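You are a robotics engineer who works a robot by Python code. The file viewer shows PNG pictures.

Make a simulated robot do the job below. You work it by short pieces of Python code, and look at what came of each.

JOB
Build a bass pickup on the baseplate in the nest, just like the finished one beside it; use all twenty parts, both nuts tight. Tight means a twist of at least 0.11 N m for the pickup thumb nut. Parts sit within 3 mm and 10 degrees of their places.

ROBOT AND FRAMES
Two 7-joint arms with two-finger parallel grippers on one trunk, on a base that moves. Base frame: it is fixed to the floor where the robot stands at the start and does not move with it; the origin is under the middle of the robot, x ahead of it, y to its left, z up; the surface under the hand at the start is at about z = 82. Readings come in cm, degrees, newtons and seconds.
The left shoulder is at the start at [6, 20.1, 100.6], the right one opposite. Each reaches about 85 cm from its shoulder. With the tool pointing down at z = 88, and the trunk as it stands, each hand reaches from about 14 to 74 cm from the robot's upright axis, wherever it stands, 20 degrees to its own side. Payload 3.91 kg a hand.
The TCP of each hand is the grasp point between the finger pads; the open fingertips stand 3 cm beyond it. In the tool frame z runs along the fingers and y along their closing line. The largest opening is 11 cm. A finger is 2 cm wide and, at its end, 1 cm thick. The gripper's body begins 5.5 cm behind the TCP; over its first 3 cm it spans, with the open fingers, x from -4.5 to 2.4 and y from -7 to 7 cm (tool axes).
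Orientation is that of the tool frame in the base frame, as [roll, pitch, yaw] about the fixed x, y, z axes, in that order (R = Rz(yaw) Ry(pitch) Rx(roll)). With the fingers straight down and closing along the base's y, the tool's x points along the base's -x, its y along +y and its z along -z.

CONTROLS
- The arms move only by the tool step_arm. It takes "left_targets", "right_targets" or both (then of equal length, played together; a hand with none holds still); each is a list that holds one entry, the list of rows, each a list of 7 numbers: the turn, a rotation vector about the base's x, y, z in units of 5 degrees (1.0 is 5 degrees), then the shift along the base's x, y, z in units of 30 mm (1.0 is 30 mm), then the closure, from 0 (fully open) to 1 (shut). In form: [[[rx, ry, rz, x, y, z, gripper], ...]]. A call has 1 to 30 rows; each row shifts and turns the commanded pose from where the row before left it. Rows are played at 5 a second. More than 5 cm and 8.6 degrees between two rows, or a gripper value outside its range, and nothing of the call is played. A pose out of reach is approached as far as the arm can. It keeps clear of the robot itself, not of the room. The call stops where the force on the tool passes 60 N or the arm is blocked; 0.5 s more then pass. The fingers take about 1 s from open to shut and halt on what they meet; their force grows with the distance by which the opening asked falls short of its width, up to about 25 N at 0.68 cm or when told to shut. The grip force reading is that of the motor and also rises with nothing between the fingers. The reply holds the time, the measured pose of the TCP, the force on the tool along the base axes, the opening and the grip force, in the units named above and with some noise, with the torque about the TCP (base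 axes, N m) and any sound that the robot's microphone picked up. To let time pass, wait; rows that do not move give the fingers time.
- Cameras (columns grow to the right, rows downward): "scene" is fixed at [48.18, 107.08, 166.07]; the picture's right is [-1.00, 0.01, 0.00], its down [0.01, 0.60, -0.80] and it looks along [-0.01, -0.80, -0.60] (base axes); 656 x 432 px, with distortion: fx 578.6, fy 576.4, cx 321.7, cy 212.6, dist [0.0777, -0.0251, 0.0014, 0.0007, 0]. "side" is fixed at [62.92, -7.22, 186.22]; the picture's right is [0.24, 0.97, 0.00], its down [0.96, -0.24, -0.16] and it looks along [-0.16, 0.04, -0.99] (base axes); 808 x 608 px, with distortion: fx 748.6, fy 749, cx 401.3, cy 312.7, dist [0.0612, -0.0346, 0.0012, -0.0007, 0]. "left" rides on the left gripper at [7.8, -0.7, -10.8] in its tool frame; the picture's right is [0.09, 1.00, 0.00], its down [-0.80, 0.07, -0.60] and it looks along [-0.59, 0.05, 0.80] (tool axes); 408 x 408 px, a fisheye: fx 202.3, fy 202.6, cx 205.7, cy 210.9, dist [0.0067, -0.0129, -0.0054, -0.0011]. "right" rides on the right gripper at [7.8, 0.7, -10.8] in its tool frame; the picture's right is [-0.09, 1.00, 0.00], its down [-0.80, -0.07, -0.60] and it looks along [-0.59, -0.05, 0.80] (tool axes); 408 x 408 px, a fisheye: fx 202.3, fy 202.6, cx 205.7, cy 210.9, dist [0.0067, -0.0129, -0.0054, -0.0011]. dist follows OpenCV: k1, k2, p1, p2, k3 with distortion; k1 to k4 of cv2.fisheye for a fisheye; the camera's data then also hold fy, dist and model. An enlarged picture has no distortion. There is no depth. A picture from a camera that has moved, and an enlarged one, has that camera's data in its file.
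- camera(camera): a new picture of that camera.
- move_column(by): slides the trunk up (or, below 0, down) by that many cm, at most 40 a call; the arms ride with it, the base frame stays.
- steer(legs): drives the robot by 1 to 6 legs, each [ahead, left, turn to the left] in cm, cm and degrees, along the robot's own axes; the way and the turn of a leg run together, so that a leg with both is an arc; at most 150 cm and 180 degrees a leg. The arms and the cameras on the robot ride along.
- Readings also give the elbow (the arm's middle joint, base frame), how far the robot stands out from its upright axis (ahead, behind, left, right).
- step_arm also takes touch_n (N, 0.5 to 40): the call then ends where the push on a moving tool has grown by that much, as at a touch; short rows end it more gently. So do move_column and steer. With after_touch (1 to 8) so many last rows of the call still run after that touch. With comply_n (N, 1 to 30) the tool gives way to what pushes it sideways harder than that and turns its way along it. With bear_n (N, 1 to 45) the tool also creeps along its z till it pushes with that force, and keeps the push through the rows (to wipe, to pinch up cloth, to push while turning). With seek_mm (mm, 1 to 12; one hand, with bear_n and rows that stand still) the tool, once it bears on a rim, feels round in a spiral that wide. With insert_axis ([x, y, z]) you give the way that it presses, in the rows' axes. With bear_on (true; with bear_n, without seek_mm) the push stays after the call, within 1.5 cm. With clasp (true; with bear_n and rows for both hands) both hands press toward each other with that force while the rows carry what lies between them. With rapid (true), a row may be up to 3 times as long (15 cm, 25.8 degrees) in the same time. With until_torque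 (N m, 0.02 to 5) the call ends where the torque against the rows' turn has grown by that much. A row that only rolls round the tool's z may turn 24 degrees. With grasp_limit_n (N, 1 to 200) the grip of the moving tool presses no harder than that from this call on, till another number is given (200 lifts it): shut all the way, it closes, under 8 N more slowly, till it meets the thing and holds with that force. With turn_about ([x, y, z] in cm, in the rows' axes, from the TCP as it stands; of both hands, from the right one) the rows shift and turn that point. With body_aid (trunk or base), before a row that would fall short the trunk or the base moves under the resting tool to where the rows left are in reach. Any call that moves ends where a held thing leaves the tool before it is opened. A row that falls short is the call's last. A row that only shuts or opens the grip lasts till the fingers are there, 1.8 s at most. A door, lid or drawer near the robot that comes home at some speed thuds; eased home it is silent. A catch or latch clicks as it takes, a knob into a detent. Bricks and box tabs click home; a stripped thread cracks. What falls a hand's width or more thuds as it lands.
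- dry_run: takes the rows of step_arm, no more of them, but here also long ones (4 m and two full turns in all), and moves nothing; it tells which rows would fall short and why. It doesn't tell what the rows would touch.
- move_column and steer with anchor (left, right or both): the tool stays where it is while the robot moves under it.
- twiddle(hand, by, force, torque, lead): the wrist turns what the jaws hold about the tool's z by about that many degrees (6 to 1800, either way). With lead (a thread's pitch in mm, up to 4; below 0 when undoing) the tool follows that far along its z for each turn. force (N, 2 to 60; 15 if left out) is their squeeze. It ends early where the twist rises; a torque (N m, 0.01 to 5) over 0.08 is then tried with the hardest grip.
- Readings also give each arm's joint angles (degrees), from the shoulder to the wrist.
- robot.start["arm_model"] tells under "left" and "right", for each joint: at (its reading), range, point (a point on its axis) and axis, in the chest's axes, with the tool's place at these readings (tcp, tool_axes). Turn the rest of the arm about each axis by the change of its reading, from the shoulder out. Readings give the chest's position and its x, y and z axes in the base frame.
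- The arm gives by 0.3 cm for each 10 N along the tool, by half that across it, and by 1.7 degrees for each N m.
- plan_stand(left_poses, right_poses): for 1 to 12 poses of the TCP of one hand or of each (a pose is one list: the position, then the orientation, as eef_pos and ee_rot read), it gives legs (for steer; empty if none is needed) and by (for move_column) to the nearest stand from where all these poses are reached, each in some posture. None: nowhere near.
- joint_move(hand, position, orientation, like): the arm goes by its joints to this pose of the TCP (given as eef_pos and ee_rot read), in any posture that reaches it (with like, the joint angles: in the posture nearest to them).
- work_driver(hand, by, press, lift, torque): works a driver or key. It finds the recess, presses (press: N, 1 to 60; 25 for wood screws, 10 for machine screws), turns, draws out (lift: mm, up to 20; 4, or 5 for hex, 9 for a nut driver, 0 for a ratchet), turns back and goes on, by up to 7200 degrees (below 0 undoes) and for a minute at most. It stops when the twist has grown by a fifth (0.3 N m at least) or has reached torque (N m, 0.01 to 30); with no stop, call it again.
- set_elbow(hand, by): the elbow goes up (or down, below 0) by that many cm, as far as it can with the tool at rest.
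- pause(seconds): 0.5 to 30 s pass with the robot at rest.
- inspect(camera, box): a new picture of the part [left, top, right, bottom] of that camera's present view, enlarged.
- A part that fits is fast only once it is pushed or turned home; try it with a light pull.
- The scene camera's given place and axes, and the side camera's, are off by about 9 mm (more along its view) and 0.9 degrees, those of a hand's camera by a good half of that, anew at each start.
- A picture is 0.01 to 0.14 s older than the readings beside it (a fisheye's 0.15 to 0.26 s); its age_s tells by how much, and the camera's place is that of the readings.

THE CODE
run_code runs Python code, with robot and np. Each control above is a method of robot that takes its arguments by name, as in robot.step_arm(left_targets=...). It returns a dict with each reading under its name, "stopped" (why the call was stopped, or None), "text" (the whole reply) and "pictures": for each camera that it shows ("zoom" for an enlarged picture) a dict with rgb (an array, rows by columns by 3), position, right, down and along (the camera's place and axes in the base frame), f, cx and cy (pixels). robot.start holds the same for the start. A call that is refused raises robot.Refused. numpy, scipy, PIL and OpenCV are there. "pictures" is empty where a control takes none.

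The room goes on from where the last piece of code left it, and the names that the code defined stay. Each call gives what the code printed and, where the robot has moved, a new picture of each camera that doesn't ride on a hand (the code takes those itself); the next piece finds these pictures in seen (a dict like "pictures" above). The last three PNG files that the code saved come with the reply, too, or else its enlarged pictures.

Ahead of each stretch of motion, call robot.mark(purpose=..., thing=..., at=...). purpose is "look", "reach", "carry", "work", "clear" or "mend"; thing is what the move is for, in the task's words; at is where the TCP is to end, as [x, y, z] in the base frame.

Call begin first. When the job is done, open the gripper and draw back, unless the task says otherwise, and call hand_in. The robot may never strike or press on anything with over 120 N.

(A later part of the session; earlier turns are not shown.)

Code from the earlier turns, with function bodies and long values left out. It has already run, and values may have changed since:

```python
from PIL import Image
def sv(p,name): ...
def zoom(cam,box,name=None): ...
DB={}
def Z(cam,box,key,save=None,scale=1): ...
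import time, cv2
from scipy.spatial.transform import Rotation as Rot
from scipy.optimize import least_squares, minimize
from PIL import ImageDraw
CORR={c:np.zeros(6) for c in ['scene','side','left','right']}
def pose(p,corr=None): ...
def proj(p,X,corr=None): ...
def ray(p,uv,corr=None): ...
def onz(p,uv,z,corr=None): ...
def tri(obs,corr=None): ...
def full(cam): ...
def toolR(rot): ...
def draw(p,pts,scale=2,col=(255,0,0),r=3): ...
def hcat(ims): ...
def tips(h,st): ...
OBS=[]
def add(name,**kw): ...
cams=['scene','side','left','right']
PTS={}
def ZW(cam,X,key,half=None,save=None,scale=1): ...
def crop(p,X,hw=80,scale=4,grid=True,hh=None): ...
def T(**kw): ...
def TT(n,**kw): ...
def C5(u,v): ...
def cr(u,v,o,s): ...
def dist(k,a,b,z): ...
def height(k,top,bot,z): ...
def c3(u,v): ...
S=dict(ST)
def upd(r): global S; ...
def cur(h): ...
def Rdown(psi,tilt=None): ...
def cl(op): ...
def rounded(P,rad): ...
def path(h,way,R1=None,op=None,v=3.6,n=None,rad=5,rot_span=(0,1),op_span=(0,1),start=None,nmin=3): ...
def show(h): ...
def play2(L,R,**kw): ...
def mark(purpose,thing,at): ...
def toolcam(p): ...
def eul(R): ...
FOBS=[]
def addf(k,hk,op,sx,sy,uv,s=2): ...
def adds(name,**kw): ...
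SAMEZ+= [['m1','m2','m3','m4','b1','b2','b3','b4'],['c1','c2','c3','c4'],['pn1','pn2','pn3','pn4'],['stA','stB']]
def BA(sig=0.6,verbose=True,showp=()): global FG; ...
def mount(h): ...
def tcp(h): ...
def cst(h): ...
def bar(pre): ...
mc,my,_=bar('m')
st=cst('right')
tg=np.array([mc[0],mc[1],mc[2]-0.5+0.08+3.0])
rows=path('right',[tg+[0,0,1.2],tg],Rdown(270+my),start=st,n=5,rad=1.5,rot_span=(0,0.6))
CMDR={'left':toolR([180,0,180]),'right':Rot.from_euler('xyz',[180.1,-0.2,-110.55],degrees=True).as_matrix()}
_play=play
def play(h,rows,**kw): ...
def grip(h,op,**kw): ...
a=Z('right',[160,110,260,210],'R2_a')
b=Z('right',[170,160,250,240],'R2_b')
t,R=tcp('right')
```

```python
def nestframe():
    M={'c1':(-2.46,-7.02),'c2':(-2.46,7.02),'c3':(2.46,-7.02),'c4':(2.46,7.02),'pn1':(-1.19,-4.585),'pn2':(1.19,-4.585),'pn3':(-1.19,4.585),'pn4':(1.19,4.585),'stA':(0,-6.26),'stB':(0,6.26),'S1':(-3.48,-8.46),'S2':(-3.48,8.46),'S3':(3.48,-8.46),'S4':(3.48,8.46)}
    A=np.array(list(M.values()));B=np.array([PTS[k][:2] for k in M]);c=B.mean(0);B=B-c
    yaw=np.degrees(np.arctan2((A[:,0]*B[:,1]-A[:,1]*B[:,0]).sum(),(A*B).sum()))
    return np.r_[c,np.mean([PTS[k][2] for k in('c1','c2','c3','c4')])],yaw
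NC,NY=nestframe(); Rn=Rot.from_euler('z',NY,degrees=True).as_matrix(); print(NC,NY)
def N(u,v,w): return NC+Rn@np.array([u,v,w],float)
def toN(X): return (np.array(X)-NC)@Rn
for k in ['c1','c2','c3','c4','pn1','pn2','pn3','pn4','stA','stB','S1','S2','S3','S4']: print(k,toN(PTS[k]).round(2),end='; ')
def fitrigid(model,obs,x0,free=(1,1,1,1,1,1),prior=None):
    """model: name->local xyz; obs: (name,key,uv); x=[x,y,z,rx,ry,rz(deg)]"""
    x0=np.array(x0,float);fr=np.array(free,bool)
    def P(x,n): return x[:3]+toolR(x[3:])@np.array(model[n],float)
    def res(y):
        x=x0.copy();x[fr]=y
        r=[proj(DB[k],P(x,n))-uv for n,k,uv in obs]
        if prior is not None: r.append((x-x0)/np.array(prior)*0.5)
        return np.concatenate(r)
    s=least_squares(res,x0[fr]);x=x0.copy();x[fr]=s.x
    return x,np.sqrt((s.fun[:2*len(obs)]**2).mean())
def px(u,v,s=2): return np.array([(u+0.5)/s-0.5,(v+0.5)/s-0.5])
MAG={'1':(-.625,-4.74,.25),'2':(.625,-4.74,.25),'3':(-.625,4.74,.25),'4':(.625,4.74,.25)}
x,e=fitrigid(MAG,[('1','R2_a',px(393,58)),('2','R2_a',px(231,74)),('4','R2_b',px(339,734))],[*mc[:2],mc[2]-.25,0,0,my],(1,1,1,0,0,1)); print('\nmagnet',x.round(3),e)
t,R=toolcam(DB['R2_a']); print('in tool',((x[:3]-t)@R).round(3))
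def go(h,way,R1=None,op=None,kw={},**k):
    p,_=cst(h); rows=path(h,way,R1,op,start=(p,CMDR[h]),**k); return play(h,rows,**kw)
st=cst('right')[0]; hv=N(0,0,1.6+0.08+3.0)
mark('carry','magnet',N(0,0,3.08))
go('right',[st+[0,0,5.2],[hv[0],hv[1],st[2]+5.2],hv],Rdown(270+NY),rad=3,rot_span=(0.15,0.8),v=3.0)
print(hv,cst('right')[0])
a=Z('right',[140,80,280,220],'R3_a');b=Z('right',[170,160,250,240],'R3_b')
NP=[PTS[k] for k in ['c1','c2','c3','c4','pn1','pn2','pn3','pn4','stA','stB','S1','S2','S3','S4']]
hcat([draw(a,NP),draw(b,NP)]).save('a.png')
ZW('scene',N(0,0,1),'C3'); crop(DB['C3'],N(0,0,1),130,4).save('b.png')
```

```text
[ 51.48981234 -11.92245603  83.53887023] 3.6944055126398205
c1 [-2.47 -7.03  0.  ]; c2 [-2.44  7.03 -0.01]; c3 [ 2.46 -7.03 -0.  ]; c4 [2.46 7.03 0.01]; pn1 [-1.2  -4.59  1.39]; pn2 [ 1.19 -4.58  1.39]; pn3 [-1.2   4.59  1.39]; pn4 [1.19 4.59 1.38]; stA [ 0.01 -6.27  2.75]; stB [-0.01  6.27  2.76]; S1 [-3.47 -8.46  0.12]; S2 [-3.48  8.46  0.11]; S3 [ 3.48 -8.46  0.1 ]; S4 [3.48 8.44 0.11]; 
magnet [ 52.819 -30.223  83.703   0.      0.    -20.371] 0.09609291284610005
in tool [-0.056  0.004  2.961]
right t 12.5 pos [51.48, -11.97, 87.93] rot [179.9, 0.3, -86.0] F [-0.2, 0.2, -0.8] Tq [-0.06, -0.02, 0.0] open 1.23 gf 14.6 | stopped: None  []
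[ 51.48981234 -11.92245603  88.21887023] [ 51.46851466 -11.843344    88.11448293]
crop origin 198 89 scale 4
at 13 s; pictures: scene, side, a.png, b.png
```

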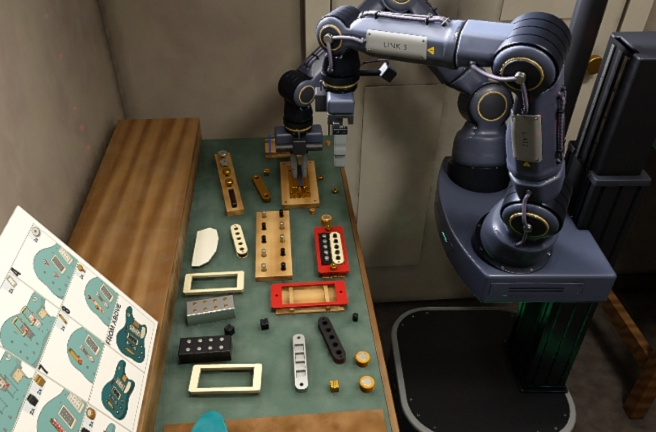

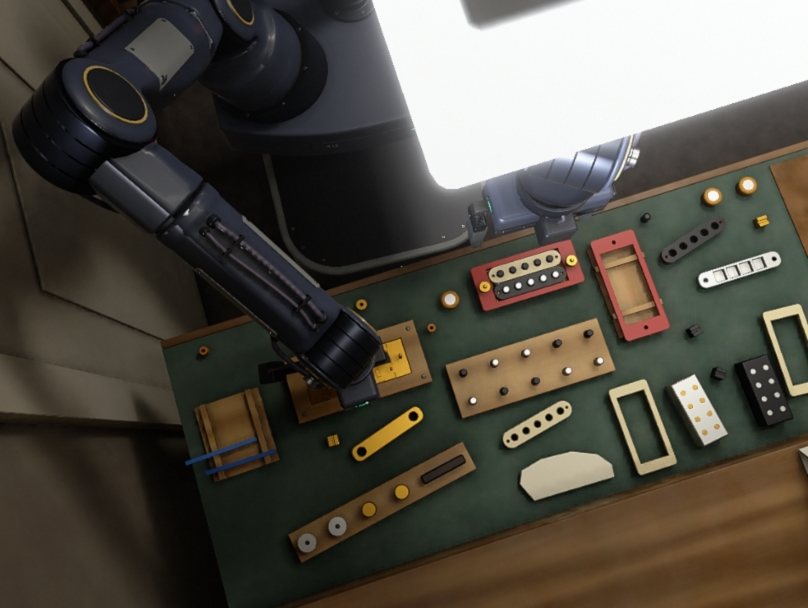

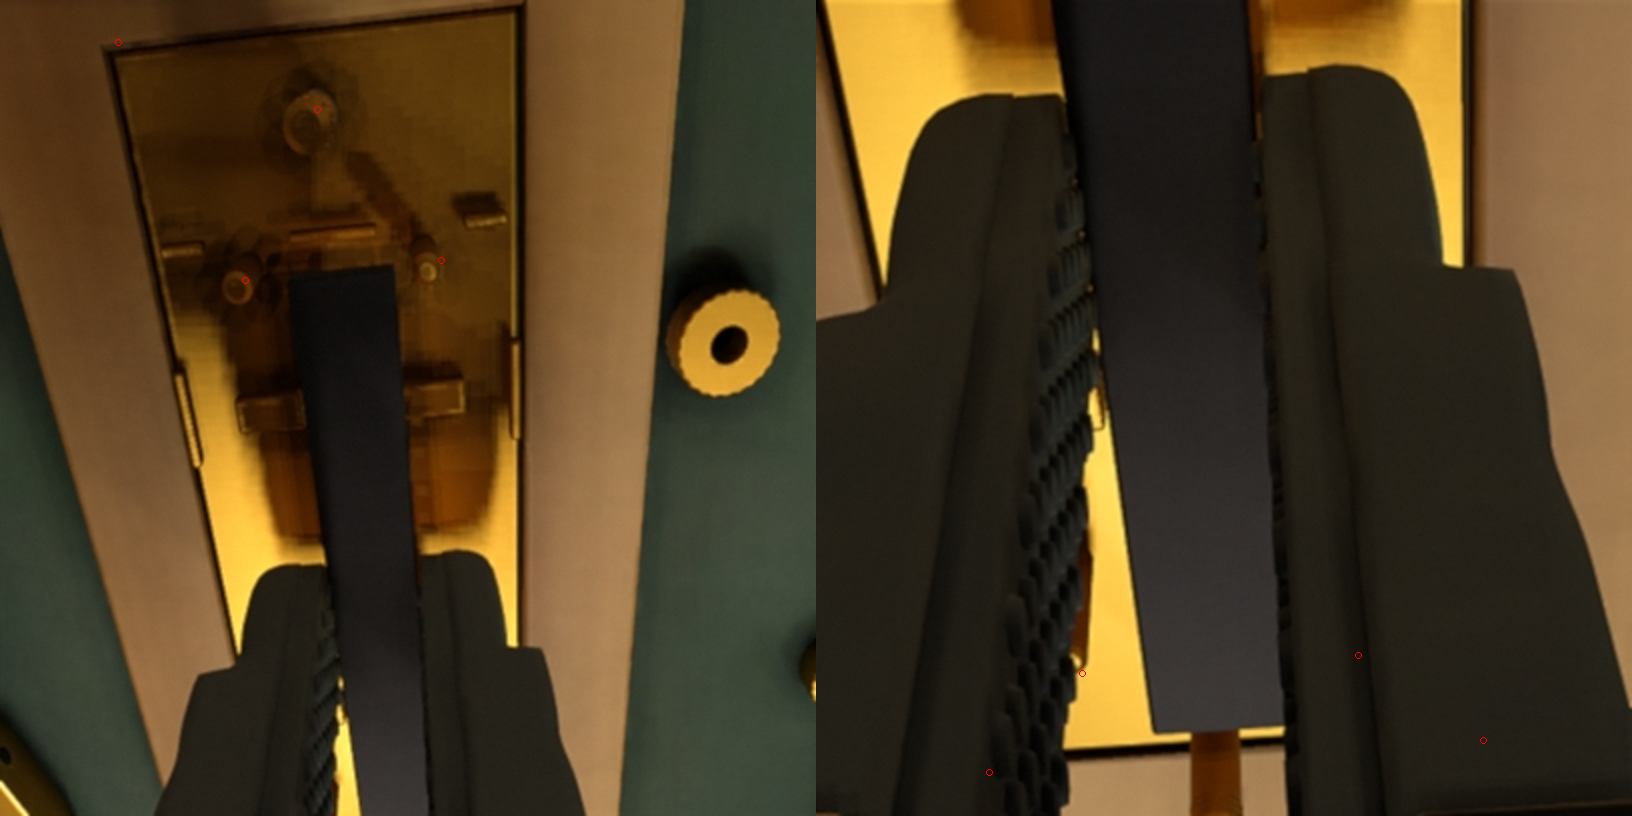

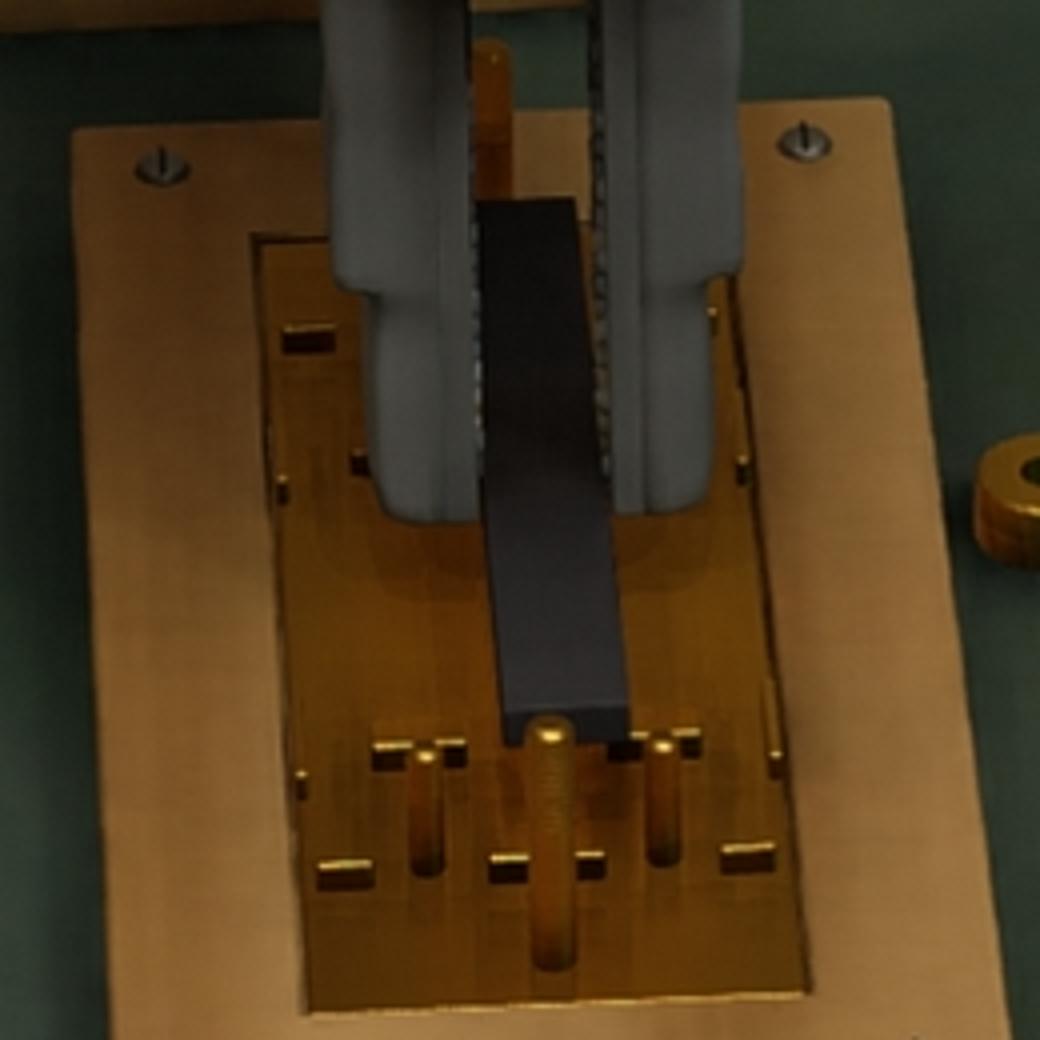

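```python
a=Z('right',[110,40,200,130],'R3_c');b=Z('right',[200,35,290,125],'R3_d');c=Z('right',[235,130,325,220],'R3_e');d=Z('right',[85,150,175,240],'R3_f')
NP=[PTS[k] for k in ['c1','c2','c3','c4','pn1','pn2','pn3','pn4','stA','stB','S1','S2','S3','S4','N1','N2']]
hcat([draw(a,NP),draw(b,NP)]).save('a.png');hcat([draw(c,NP),draw(d,NP)]).save('b.png')
```

```text
at 13 s; pictures: a.png, b.png
```

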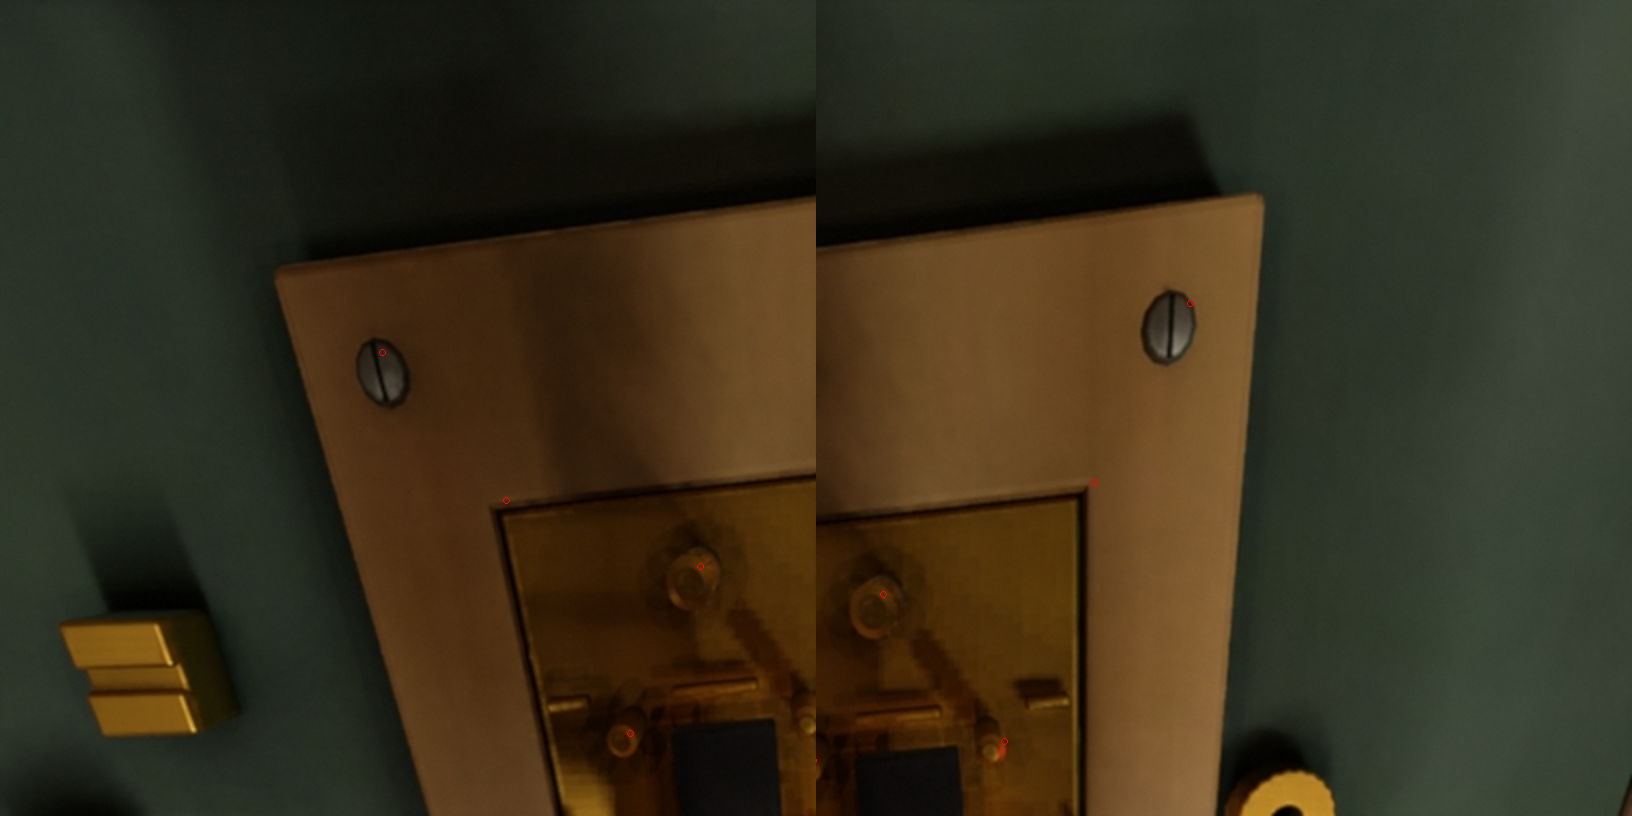

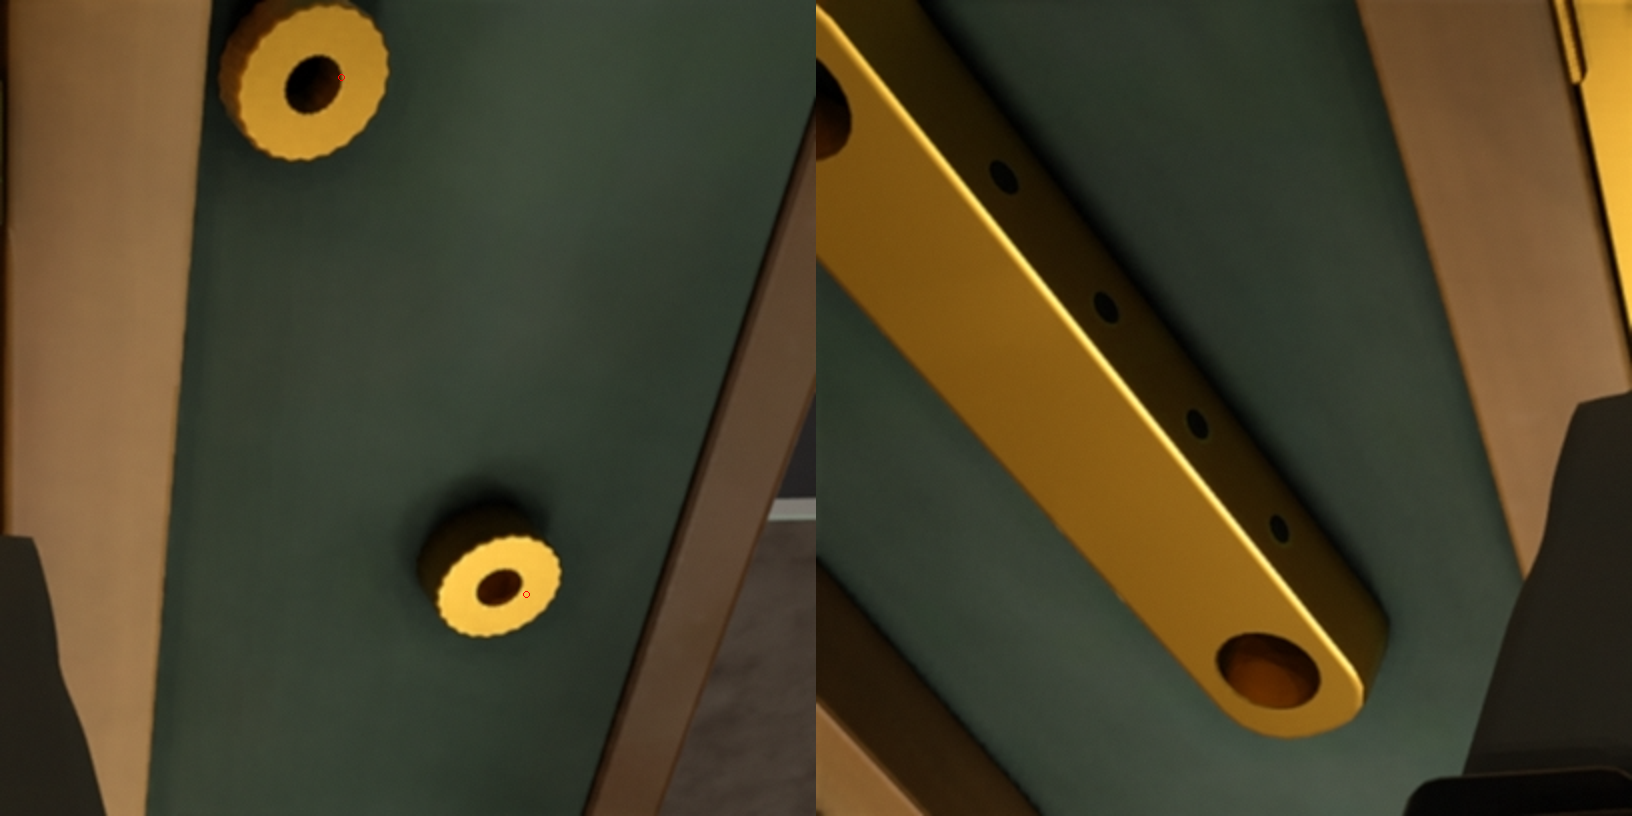

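```python
DP={}   # per-stop error of the given hand pose: rotvec, shift (world axes, about the given camera place)
def stopid(p): return (p['cam'],)+tuple(np.round(p['position'],2))+tuple(np.round(p['right'],3)) if p['cam'] in('left','right') else None
def pose0(p,dp=None):
    if '_R0' not in p:
        R0=np.stack([p['right'],p['down'],p['along']],1);u,s,vt=np.linalg.svd(R0); p['_R0']=u@vt; p['_sid']=stopid(p)
    R0,t0=p['_R0'],np.array(p['position'],float)
    d=(DP if dp is None else dp).get(p['_sid'])
    if d is not None: R0=Rot.from_rotvec(d[:3]).as_matrix()@R0; t0=t0+d[3:]
    return R0,t0
def pose(p,corr=None):
    co=corr or CORR; c=co[p['cam']]
    R0,t0=pose0(p,co.get('dp'))
    return R0@Rot.from_rotvec(c[:3]).as_matrix(), t0+R0@c[3:6]
def toolcam(p,dp=None):
    Rm,tm=mount(p['cam']); R0,t0=pose0(p,dp); R=R0@Rm.T; return t0-R@tm,R
FO=[]
def addf(k,hk,op,sx,sy,uv,s=2): FO.append((k,hk,op,sx,sy,(np.array(uv,float)+0.5)/s-0.5))
for k,op,sx,sy,uv in [('R0_fA',10.99,1,-1,(375,218)),('R0_fA',10.99,-1,-1,(459,447)),('R0_fB',10.99,1,1,(285,222)),('R0_fB',10.99,-1,1,(247,455)),('L0_fA',11.02,1,-1,(507,268)),('L0_fA',11.02,-1,-1,(540,485)),('L0_fB',11.02,1,1,(320,214)),('L0_fB',11.02,-1,1,(246,425)),('R1_b',3.02,1,-1,(154,189)),('R1_b',3.02,1,1,(553,155)),('R3_b',1.23,1,-1,(244,94)),('R3_b',1.23,1,1,(448,75))]: addf(k,k,op,sx,sy,uv)
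for sx,sy,uv in[(-1,-1,(373,510)),(1,-1,(435,430)),(-1,1,(632,557))]: addf('C1','R1_a',3.02,sx,sy,cr(*uv,(197,86),4),1)
for sx,sy,uv in[(-1,-1,(479,522)),(-1,1,(615,516))]: addf('C3','R3_a',1.23,sx,sy,cr(*uv,(198,89),4),1)
adds('S3',R3_c=(382,372,2));adds('S1',R3_d=(354,326,2));adds('c3',R3_c=(502,514,2),R3_a=(114,54,2));adds('c1',R3_d=(266,498,2),R3_a=(517,12,2))
adds('stA',R3_c=(691,583,2),R3_a=(306,124,2));adds('pn2',R3_c=(622,741,2),R3_a=(237,287,2));adds('pn1',R3_d=(175,751,2),R3_a=(428,271,2))
adds('N1',R3_a=(729,344,2),R3_e=(313,84,2));adds('N2',R3_e=(499,587,2));adds('pn4',R3_b=(259,665,2))
def BA(sig=0.6,showp=(),sp=0.15,sr=0.2):
    global FG
    names=sorted({o[0] for o in OBS})
    X0=np.array([PTS[nm] if nm in PTS else tri([(DB[k],uv) for n,k,uv in OBS if n==nm])[0] for nm in names])
    idx={n:i for i,n in enumerate(names)}
    byk={}
    for n,k,uv in OBS: byk.setdefault(k,[]).append((idx[n],uv))
    byk={k:(np.array([a for a,b in v]),np.array([b for a,b in v])) for k,v in byk.items()}
    for k in DB: pose0(DB[k])
    stops=sorted({DB[k]['_sid'] for k in byk if DB[k]['_sid']}); ns=len(stops); o=27+6*ns
    def res(x,parts=False):
        co={c:x[6*i:6*i+6] for i,c in enumerate(cams)};fg=x[24:27];X=x[o:].reshape(-1,3)
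        co['dp']={s:x[27+6*i:33+6*i] for i,s in enumerate(stops)}
        r1=[((proj(DB[k],X[ii],co)-uv)/sig).ravel() for k,(ii,uv) in byk.items()]
        r2=[]
        for k,hk,op,sx,sy,uv in FO:
            t,R=toolcam(DB[hk],co['dp']); r2.append((proj(DB[k],t+R@np.array([sx*fg[0],sy*(op/2+fg[2]),fg[1]]),co)-uv)/0.8)
        r3=[]
        for c in cams:
            s=1.0 if c in('scene','side') else 0.6
            r3+=[co[c][:3]/np.radians(0.6*s),co[c][3:]/(np.array([.55,.55,1.0])*s)]
        r3.append((fg-np.array([1.0,3.0,0.05]))/np.array([0.05,0.02,0.1]))
        for s in stops: r3+=[co['dp'][s][:3]/np.radians(sr),co['dp'][s][3:]/sp]
        for g in SAMEZ:
            z=np.array([X[idx[n],2] for n in g if n in idx]); r3.append((z-z.mean())/0.02)
        if parts: return r1,r2,r3
        return np.concatenate(r1+r2+r3)
    x0=np.concatenate([CORR[c] for c in cams]+[FG]+[DP.get(s,np.zeros(6)) for s in stops]+[X0.ravel()])
    s=least_squares(res,x0,x_scale='jac',max_nfev=12)
    x=s.x
    for i,c in enumerate(cams): CORR[c]=x[6*i:6*i+6].copy()
    FG=x[24:27]
    for i,st in enumerate(stops): DP[st]=x[27+6*i:33+6*i].copy()
    for n,X in zip(names,x[o:].reshape(-1,3)): PTS[n]=X.copy()
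    sd=np.sqrt(np.diag(np.linalg.inv(s.jac.T@s.jac)))
    r1,r2,r3=res(x,True)
    print('cost',s.cost,{k:round(float(np.sqrt((r**2).mean())*sig),2) for k,r in zip(byk,r1) if np.sqrt((r**2).mean())*sig>0.35});print('fing',np.round(np.array(r2)*.8,1).tolist(),FG.round(3))
    for i,c in enumerate(cams): print(c,np.degrees(CORR[c][:3]).round(2),CORR[c][3:].round(2),'sd',np.degrees(sd[6*i:6*i+3]).round(2),sd[6*i+3:6*i+6].round(2))
    for st in stops: print(st[0],np.array(st[1:4]),np.degrees(DP[st][:3]).round(2),DP[st][3:].round(2))
    for i,n in enumerate(names):
        if n in showp: print(n,PTS[n].round(2),sd[o+3*i:o+3+3*i].round(2))
    print(np.linalg.norm(PTS['P0']-PTS['P4']),np.linalg.norm(PTS['S1']-PTS['S2']),np.linalg.norm(PTS['S1']-PTS['S3']))
BA(showp=['m1','c1','c4','P0'])
```

```text
cost 115.658528678053 {'S_nest': 0.38, 'C_nest': 0.4, 'R0_nest': 0.37, 'S_rack': 0.4, 'R0_rack': 0.38, 'L0_model': 0.37, 'C_bars': 0.4, 'R0_bars': 0.39, 'R1_a': 0.36, 'S_base': 0.37, 'R0_base': 0.37, 'C_base': 0.41, 'R3_c': 0.36, 'R3_d': 0.52, 'R3_a': 0.46, 'R3_e': 0.4, 'R3_b': 0.94}
fing [[0.2, -0.5], [-0.1, 0.3], [-0.5, -0.4], [0.4, -0.8], [0.1, -0.4], [0.1, 0.4], [-0.7, -0.5], [0.6, 0.7], [0.2, 0.2], [1.5, 0.4], [1.0, -0.4], [-0.5, 0.7], [-2.4, 1.0], [-2.0, 1.1], [-1.3, 1.1], [-1.2, -1.9], [-1.1, -2.0]] [0.978 2.999 0.085]
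scene [-0.59  0.24 -0.1 ] [0.29 0.78 0.06] sd [0.05 0.09 0.09] [0.23 0.14 0.29]
side [ 0.6  -0.67 -0.33] [-0.05 -0.04  0.36] sd [0.13 0.09 0.1 ] [0.17 0.23 0.18]
left [ 0.13 -0.13 -0.21] [0.3  0.32 0.4 ] sd [0.19 0.17 0.07] [0.05 0.05 0.03]
right [-0.43 -0.3  -0.08] [0.1  0.37 1.34] sd [0.13 0.11 0.06] [0.03 0.04 0.03]
left [ 35.39  10.23 120.51] [-0.15  0.16  0.01] [-0.03  0.    0.03]
right [ 32.88 -17.45 126.62] [-0.08 -0.04 -0.08] [-0.02  0.08 -0.03]
right [ 49.08 -37.25 100.89] [ 0.01 -0.21  0.01] [ 0.07 -0.05 -0.12]
right [ 51.34 -19.86  98.77] [-0.17  0.23 -0.08] [ 0.01 -0.06  0.18]
P0 [55.34  2.1  85.06] [0.09 0.09 0.09]
c1 [ 49.58 -19.11  83.46] [0.08 0.08 0.09]
c4 [53.58 -4.71 83.47] [0.09 0.08 0.09]
m1 [ 50.59 -34.56  84.  ] [0.09 0.09 0.09]
17.98819550287762 16.967762692458926 6.975949153783661
at 13 s; pictures: none, as the robot has not moved
```

```python
NC,NY=nestframe(); Rn=Rot.from_euler('z',NY,degrees=True).as_matrix(); print(NC,NY)
o=(198,89)
obs=[('1','R3_a',px(393,266)),('2','R3_a',px(289,281)),('4','R3_b',px(339,733)),('1','C3',cr(575,199,o,4)),('2','C3',cr(477,201,o,4)),('3','C3',cr(627,707,o,4)),('4','C3',cr(503,711,o,4))]
for ob in (obs,obs[:3],obs[3:]):
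    x,e=fitrigid(MAG,ob,[*N(0,0,1.8),0,0,NY],(1,1,1,1,0,1) if len(ob)>5 else (1,1,1,0,0,1)); print(toN(x[:3]).round(3),(x[3:]-[0,0,NY]).round(2),e)
print('thick',height('C3',cr(503,711,o,4),cr(505,746,o,4),NC[2]+2.1))
t,R=toolcam(DB['R3_a']); print('tips',toN(t+R@[0,0,3]).round(3),(eul(R)).round(2))
for k in ['c1','c2','c3','c4','pn1','pn2','pn3','pn4','stA','stB','S1','S2','S3','S4']: print(k,toN(PTS[k]).round(2),end='; ')
```

```text
[ 51.58396776 -11.91260412  83.45950048] 3.79132550958463
[-0.175  0.041  1.741] [1.08 0.   0.12] 1.9679598991230762
[-0.168 -0.051  1.976] [0.   0.   0.26] 0.6560146296883456
[-0.295 -1.473  0.683] [ 0.    0.   -0.44] 1.2080534613150755
thick 0.427
tips [-0.16  -0.006  1.787] [179.67   0.51 -86.08]
c1 [-2.48 -7.05  0.  ]; c2 [-2.45  7.05 -0.  ]; c3 [ 2.46 -7.06 -0.01]; c4 [2.47 7.05 0.01]; pn1 [-1.19 -4.59  1.39]; pn2 [ 1.2  -4.61  1.39]; pn3 [-1.2   4.61  1.39]; pn4 [1.17 4.61 1.38]; stA [ 0.01 -6.28  2.77]; stB [-0.01  6.29  2.78]; S1 [-3.48 -8.48  0.1 ]; S2 [-3.48  8.48  0.1 ]; S3 [ 3.49 -8.48  0.09]; S4 [3.49 8.46 0.1 ];
at 13 s; pictures: none, as the robot has not moved
```

```python
def boxm(w,l,h):
    M={}
    for n,(a,b) in {'1':(-1,-1),'2':(1,-1),'3':(-1,1),'4':(1,1)}.items(): M[n]=(a*w/2,b*l/2,h/2); M[n+'b']=(a*w/2,b*l/2,-h/2)
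    return M
MAG=boxm(1.25,9.5,0.45)
obs=[('1b','R3_a',px(393,266)),('2b','R3_a',px(291,277)),('4','R3_b',px(339,733)),('1','C3',cr(575,199,o,4)),('2','C3',cr(477,201,o,4)),('3','C3',cr(627,707,o,4)),('4','C3',cr(503,711,o,4)),('4b','C3',cr(505,746,o,4))]
for ob in (obs,obs[:3]):
    x,e=fitrigid(MAG,ob,[*N(0,0,1.8),0,0,NY],(1,1,1,1,0,1) if len(ob)>5 else (1,1,1,0,0,1)); print(toN(x[:3]).round(3),(x[3:]-[0,0,NY]).round(2),e)
    print([(proj(DB[k],x[:3]+toolR(x[3:])@MAG[n])-uv).round(1).tolist() for n,k,uv in obs])
a=DB['R3_a']['rgb'].astype(float); Image.fromarray(np.clip(255*(a/255)**0.5,0,255).astype(np.uint8)).crop((90,80,260,230)).resize((1020,900),Image.BICUBIC).save('a.png')
```

```text
[-0.174  0.078  1.771] [0.7  0.   0.12] 1.5522987471746612
[[1.2, 0.9], [2.0, 0.6], [0.6, -1.2], [-0.1, -0.2], [-5.2, 0.5], [-0.3, -1.1], [-0.5, -0.7], [-0.8, -0.2]]
[-0.157  0.029  1.906] [0.   0.   0.26] 0.04290158849627526
[[-0.0, 0.1], [-0.0, -0.1], [0.0, 0.0], [-0.9, -4.7], [-6.0, -3.9], [-0.5, -3.4], [-0.7, -3.0], [-1.0, -2.5]]
at 13 s; pictures: a.png
```

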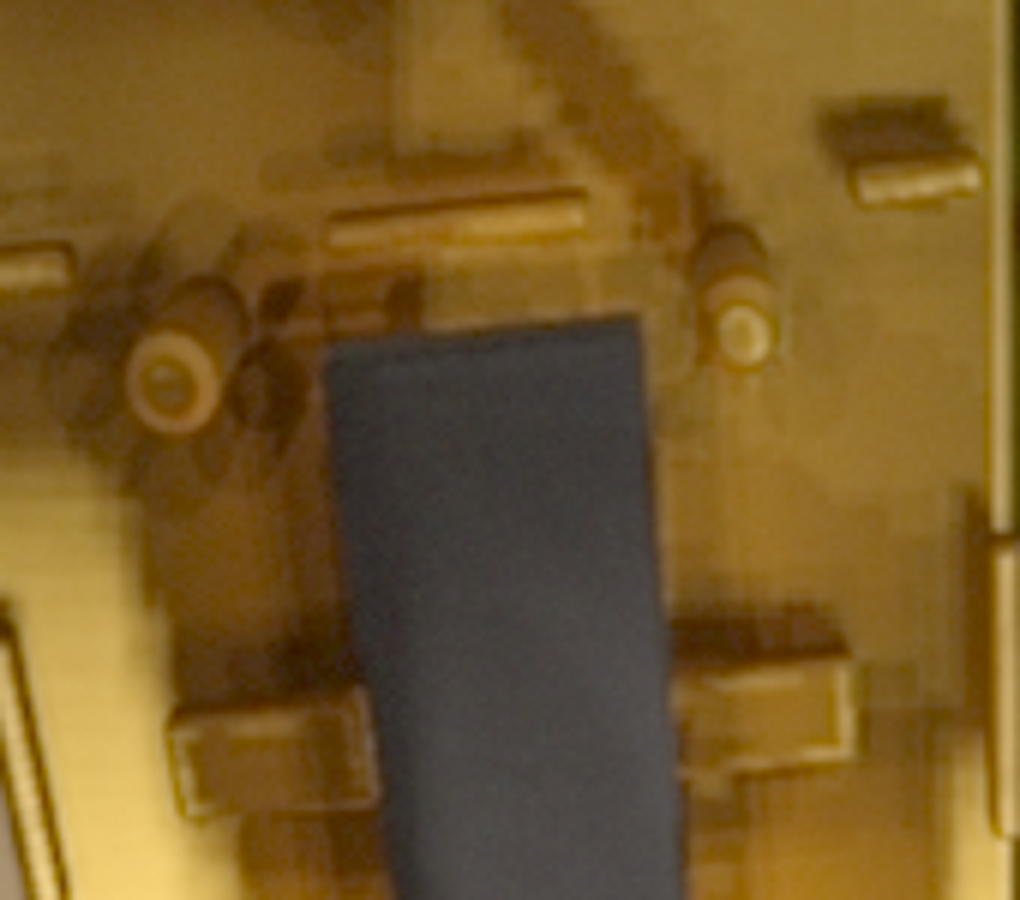

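```python
def rect(p,X,half,res=0.01,A=None,hv=None):
    A=Rn if A is None else A; hv=hv or half
    gu=np.arange(-half,half+1e-6,res); gv=np.arange(-hv,hv+1e-6,res); U,V=np.meshgrid(gu,gv,indexing='ij')
    P=np.array(X)+np.stack([U.ravel(),V.ravel(),0*U.ravel()],1)@A.T
    uv=proj(p,P).reshape(len(gu),len(gv),2).astype(np.float32)
    H,W=p['rgb'].shape[:2]; ok=(uv[...,0].min()>=0)&(uv[...,0].max()<=W-1)&(uv[...,1].min()>=0)&(uv[...,1].max()<=H-1)
    return cv2.remap(p['rgb'].astype(np.float32),uv[...,0],uv[...,1],cv2.INTER_CUBIC),ok
def feat(im):
    g=np.log(np.clip(im,0,255)+12); return (cv2.GaussianBlur(g,(0,0),1.2)-cv2.GaussianBlur(g,(0,0),9)).astype(np.float32)
def match(ref,new,X,half=0.45,search=0.35,res=0.01):
    a,ok1=rect(ref,X,half+0.15,res); b,ok2=rect(new,X,half+search+0.15,res)
    m=int(round(0.15/res)); a=feat(a)[m:-m,m:-m]; b=feat(b)[m:-m,m:-m]
    c=cv2.matchTemplate(b,a,cv2.TM_CCOEFF_NORMED); i,j=np.unravel_index(c.argmax(),c.shape); sc=c[i,j]
    if i in(0,c.shape[0]-1) or j in(0,c.shape[1]-1): return None,0
    di=0.5*(c[i-1,j]-c[i+1,j])/(c[i-1,j]-2*sc+c[i+1,j]); dj=0.5*(c[i,j-1]-c[i,j+1])/(c[i,j-1]-2*sc+c[i,j+1])
    d=(np.array([i+di,j+dj])-(np.array(c.shape)-1)/2)*res
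    return proj(new,np.array(X)+Rn@[d[0],d[1],0]),float(sc)
def inside(p,X,m=35):
    R,t=pose(p)
    if (np.array(X)-t)@R[:,2]<=0: return False
    u,v=proj(p,np.array(X)); H,W=p['rgb'].shape[:2]; return m<u<W-m and m<v<H-m
CNT=[0]
def shots(h,Xs,hw=48,f=None):
    f=f or full(h); out=[]
    for X in Xs:
        if any(inside(DB[k],X,55) for k in out): continue
        u,v=np.clip(proj(f,np.array(X)),hw,408-hw); CNT[0]+=1; k='%s%d'%(h[0],CNT[0])
        Z(h,[round(u-hw),round(v-hw),round(u+hw),round(v+hw)],k); out.append(k)
    return out
def pnp(obs,sp=0.25,sr=0.25,quiet=False):
    p=DB[obs[0][1]]; pose0(p); sid=p['_sid']
    def res(d):
        co=dict(CORR);co['dp']={sid:d}
        return np.concatenate([(proj(DB[k],np.array(X),co)-uv)/0.6 for X,k,uv in obs]+[d[:3]/np.radians(sr),d[3:]/sp])
    s=least_squares(res,np.zeros(6),loss='soft_l1',f_scale=1.5,x_scale=[.004]*3+[.1]*3); DP[sid]=s.x
    e=np.linalg.norm(s.fun[:-6].reshape(-1,2),axis=1)*0.6
    if not quiet: print('pnp n',len(obs),'err',e.round(1),'dp',np.degrees(s.x[:3]).round(2),s.x[3:].round(2))
    return e
def locate(h,refs,minsc=0.6,hw=48,dp0=None,keys=None):
    """refs: list of (X, reference key, patch half size)"""
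    f=full(h); pose0(f)
    if dp0 is not None: DP[f['_sid']]=dp0.copy()
    keys=keys or shots(h,[r[0] for r in refs],hw,f)
    for it,srch in enumerate((0.4,0.12)):
        obs=[];scs=[]
        for X,rk,half in refs:
            ks=[k for k in keys if inside(DB[k],X)]
            if not ks: scs.append(None);continue
            k=min(ks,key=lambda k:np.linalg.norm(proj(DB[k],np.array(X))-204))
            uv,sc=match(DB[rk],DB[k],X,half,srch); scs.append(round(sc,2))
            if sc>minsc: obs.append((X,k,uv))
        pnp(obs,quiet=it==0)
    print('scores',scs)
    return keys
def tipN(p):
    t,R=toolcam(p); return toN(t+R@[0,0,3]),eul(R)
def rel(h,d,dyaw=0,n=4,op=None,R1=None,lead=0.6,kw={},**k):
    """small move by d (world); the sideways part is done early"""
    p0=np.zeros(3);d=np.array(d,float)
    R1=Rot.from_euler('z',dyaw,degrees=True).as_matrix()@(CMDR[h] if R1 is None else R1)
    way=[[d[0],d[1],d[2]*lead],d] if abs(d[2])>0.3 else [d]
    return play(h,path(h,way,R1,op,start=(p0,CMDR[h]),n=n,rad=1.0,rot_span=(0,0.7),**k),**kw)
DP3=DP[DB['R3_a']['_sid']].copy()
REF_R=[(PTS['S3'],'R3_c',.45),(PTS['S1'],'R3_d',.45),(PTS['c3'],'R3_c',.4),(PTS['c1'],'R3_d',.4),(PTS['N1'],'R3_a',.5),(PTS['N2'],'R3_e',.5),(N(4.27,-9.27,0),'R3_c',.5),(N(-4.27,-9.27,0),'R3_d',.5)]
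tip3=tipN(DB['R3_a'])[0]
rel('right',Rn@[0.165,-0.05,-1.1],dyaw=-0.2)
ks=locate('right',REF_R,dp0=DP3)
print('tips moved',(tipN(DB[ks[0]])[0]-tip3).round(3),tipN(DB[ks[0]]))
a=Z('right',[150,95,250,195],'R4_a');draw(a,[PTS[k] for k in('pn1','pn2','stA')]).save('a.png')
ZW('scene',N(0,0,1),'C4'); crop(DB['C4'],N(0,0,1),130,4).save('b.png')
```

```text
right t 13.6 pos [51.73, -11.85, 86.91] rot [179.9, 0.3, -86.0] F [0.3, 1.0, -0.6] Tq [-0.01, 0.0, 0.02] open 1.23 gf 14.7 | stopped: None  []
pnp n 8 err [0.2 0.2 0.  0.2 0.2 0.1 0.1 0.4] dp [-0.08  0.08 -0.06] [-0.08 -0.11 -0.05]
scores [0.97, 0.98, 0.97, 0.99, 0.72, 0.98, 0.97, 0.96]
tips moved [ 0.136  0.017 -1.22 ] (array([-0.02389894,  0.01064301,  0.56652974]), array([179.82350188,   0.59016132, -86.12621949]))
crop origin 198 89 scale 4
at 14 s; pictures: scene, side, a.png, b.png
```

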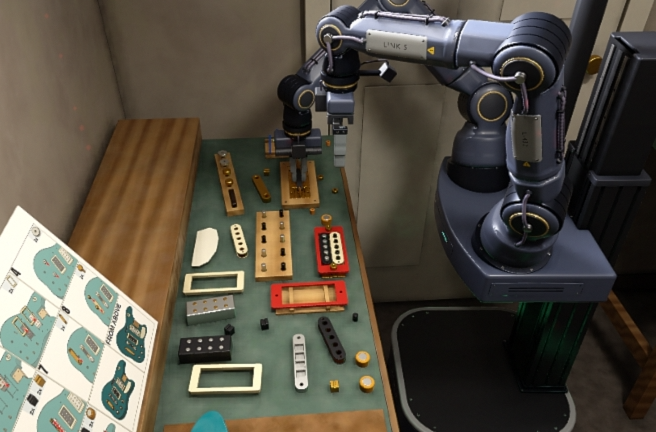

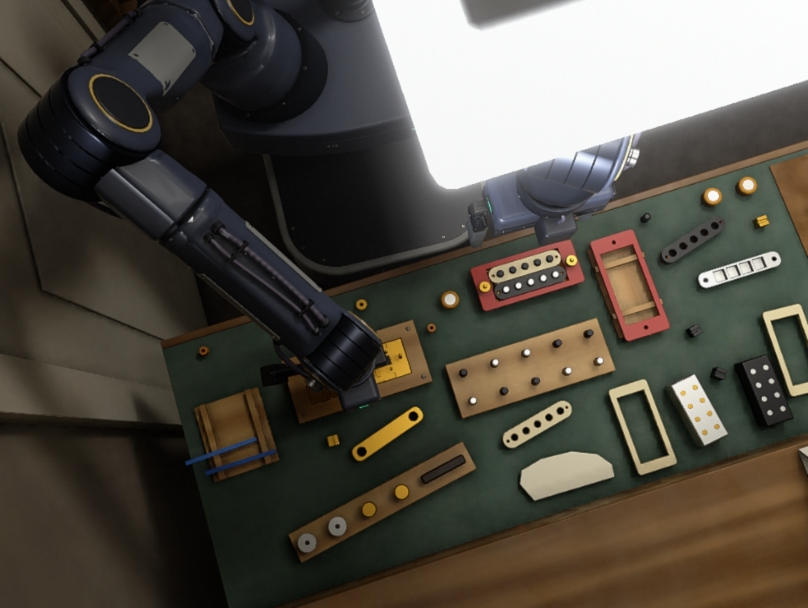

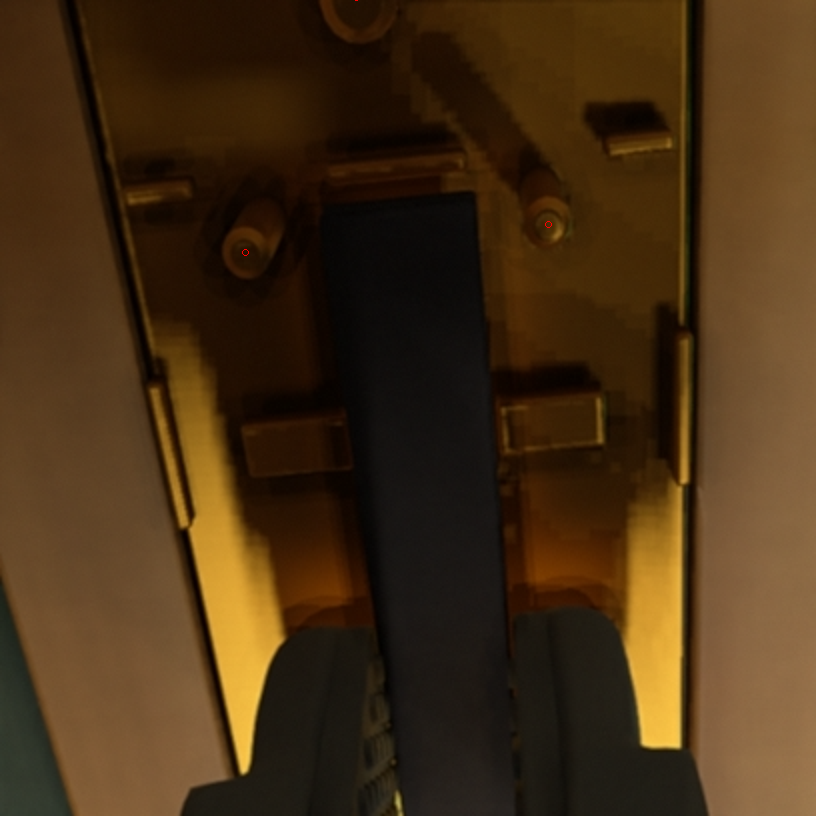

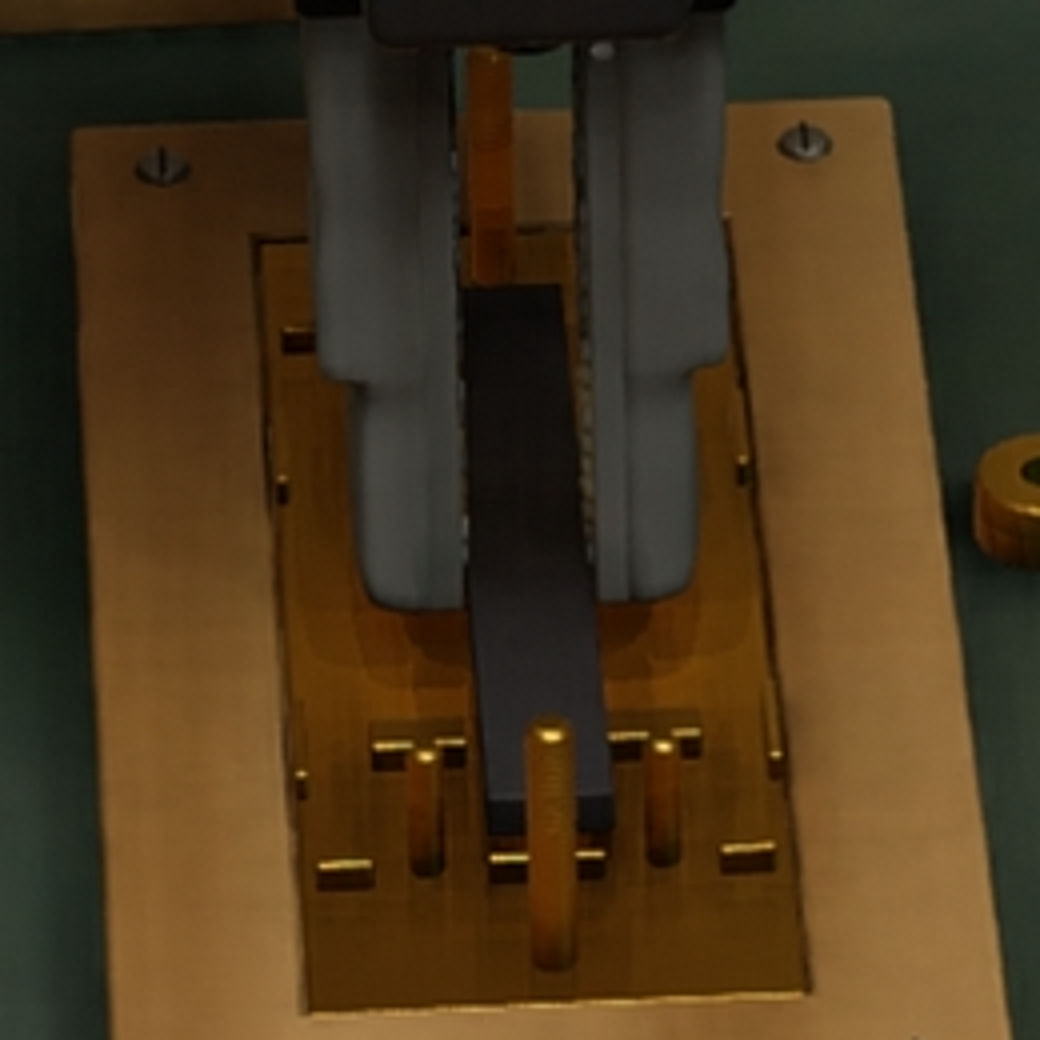

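```python
obs=[('1b','R4_a',px(474,193)),('2b','R4_a',px(325,208)),('1','C4',cr(559,285,o,4)),('3','C4',cr(611,796,o,4)),('4','C4',cr(487,800,o,4)),('4b','C4',cr(489,836,o,4))]
for Lb in(9.5,9.56):
    x,e=fitrigid(boxm(1.25,Lb,.45),obs,[*N(0,0,.6),0,0,NY],(1,1,1,1,0,1)); print(Lb,toN(x[:3]).round(3),(x[3:]-[0,0,NY]).round(2),e)
# end stops
print('stop near',toN(onz(DB['R4_a'],px(397,163),NC[2]+0.3)),toN(onz(DB['R4_a'],px(397,172),NC[2]+0.3)))
print('magnet near end bottom',toN(x[:3]+toolR(x[3:])@np.array([0,-4.78,-.225])),'far',toN(x[:3]+toolR(x[3:])@np.array([0,4.78,-.225])))
for k in ['e1','e2']:
    print(k,toN(T(**{'e1':dict(S_base=(365,658,1.8),R0_base=(222,718,3),C_base=C5(620,333)),'e2':dict(S_base=(1107,424,1.8),R0_base=(945,613,3),C_base=C5(680,1002))}[k])[0]))
def ortho(p,w,hu=3,hv=7.5,res=0.0125,c=(0,0),gamma=0.7):
    im,_=rect(p,N(c[0],c[1],w),hu,res,hv=hv); return Image.fromarray(np.clip(255*(np.clip(im,0,255)/255)**gamma,0,255).astype(np.uint8))
im=ortho(DB['S_base'],0.3,res=0.01);dr=ImageDraw.Draw(im)
for u0,w in((0,1.25),(-2,.52),(2,.52)): dr.rectangle([750-475,300+(u0-w/2)*100,750+475,300+(u0+w/2)*100],outline=(0,0,255))
im.save('a.png')
```

```text
9.5 [-0.009  0.049  0.65 ] [0.46 0.   0.15] 0.21917943914601143
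9.56 [-0.008  0.078  0.67 ] [0.71 0.   0.14] 0.22201354177094834
stop near [-0.0064253  -4.96607039  0.3       ] [ 1.26470979e-03 -4.89970568e+00  3.00000000e-01]
magnet near end bottom [ 3.37964984e-03 -4.69906914e+00  3.86211165e-01] far [-0.02012101  4.86017171  0.50437261]
e1 [-4.54558912e-03 -4.92552799e+00  2.65710922e-01]
e2 [1.90135429e-03 4.90592458e+00 2.80236509e-01]
at 14 s; pictures: a.png
```

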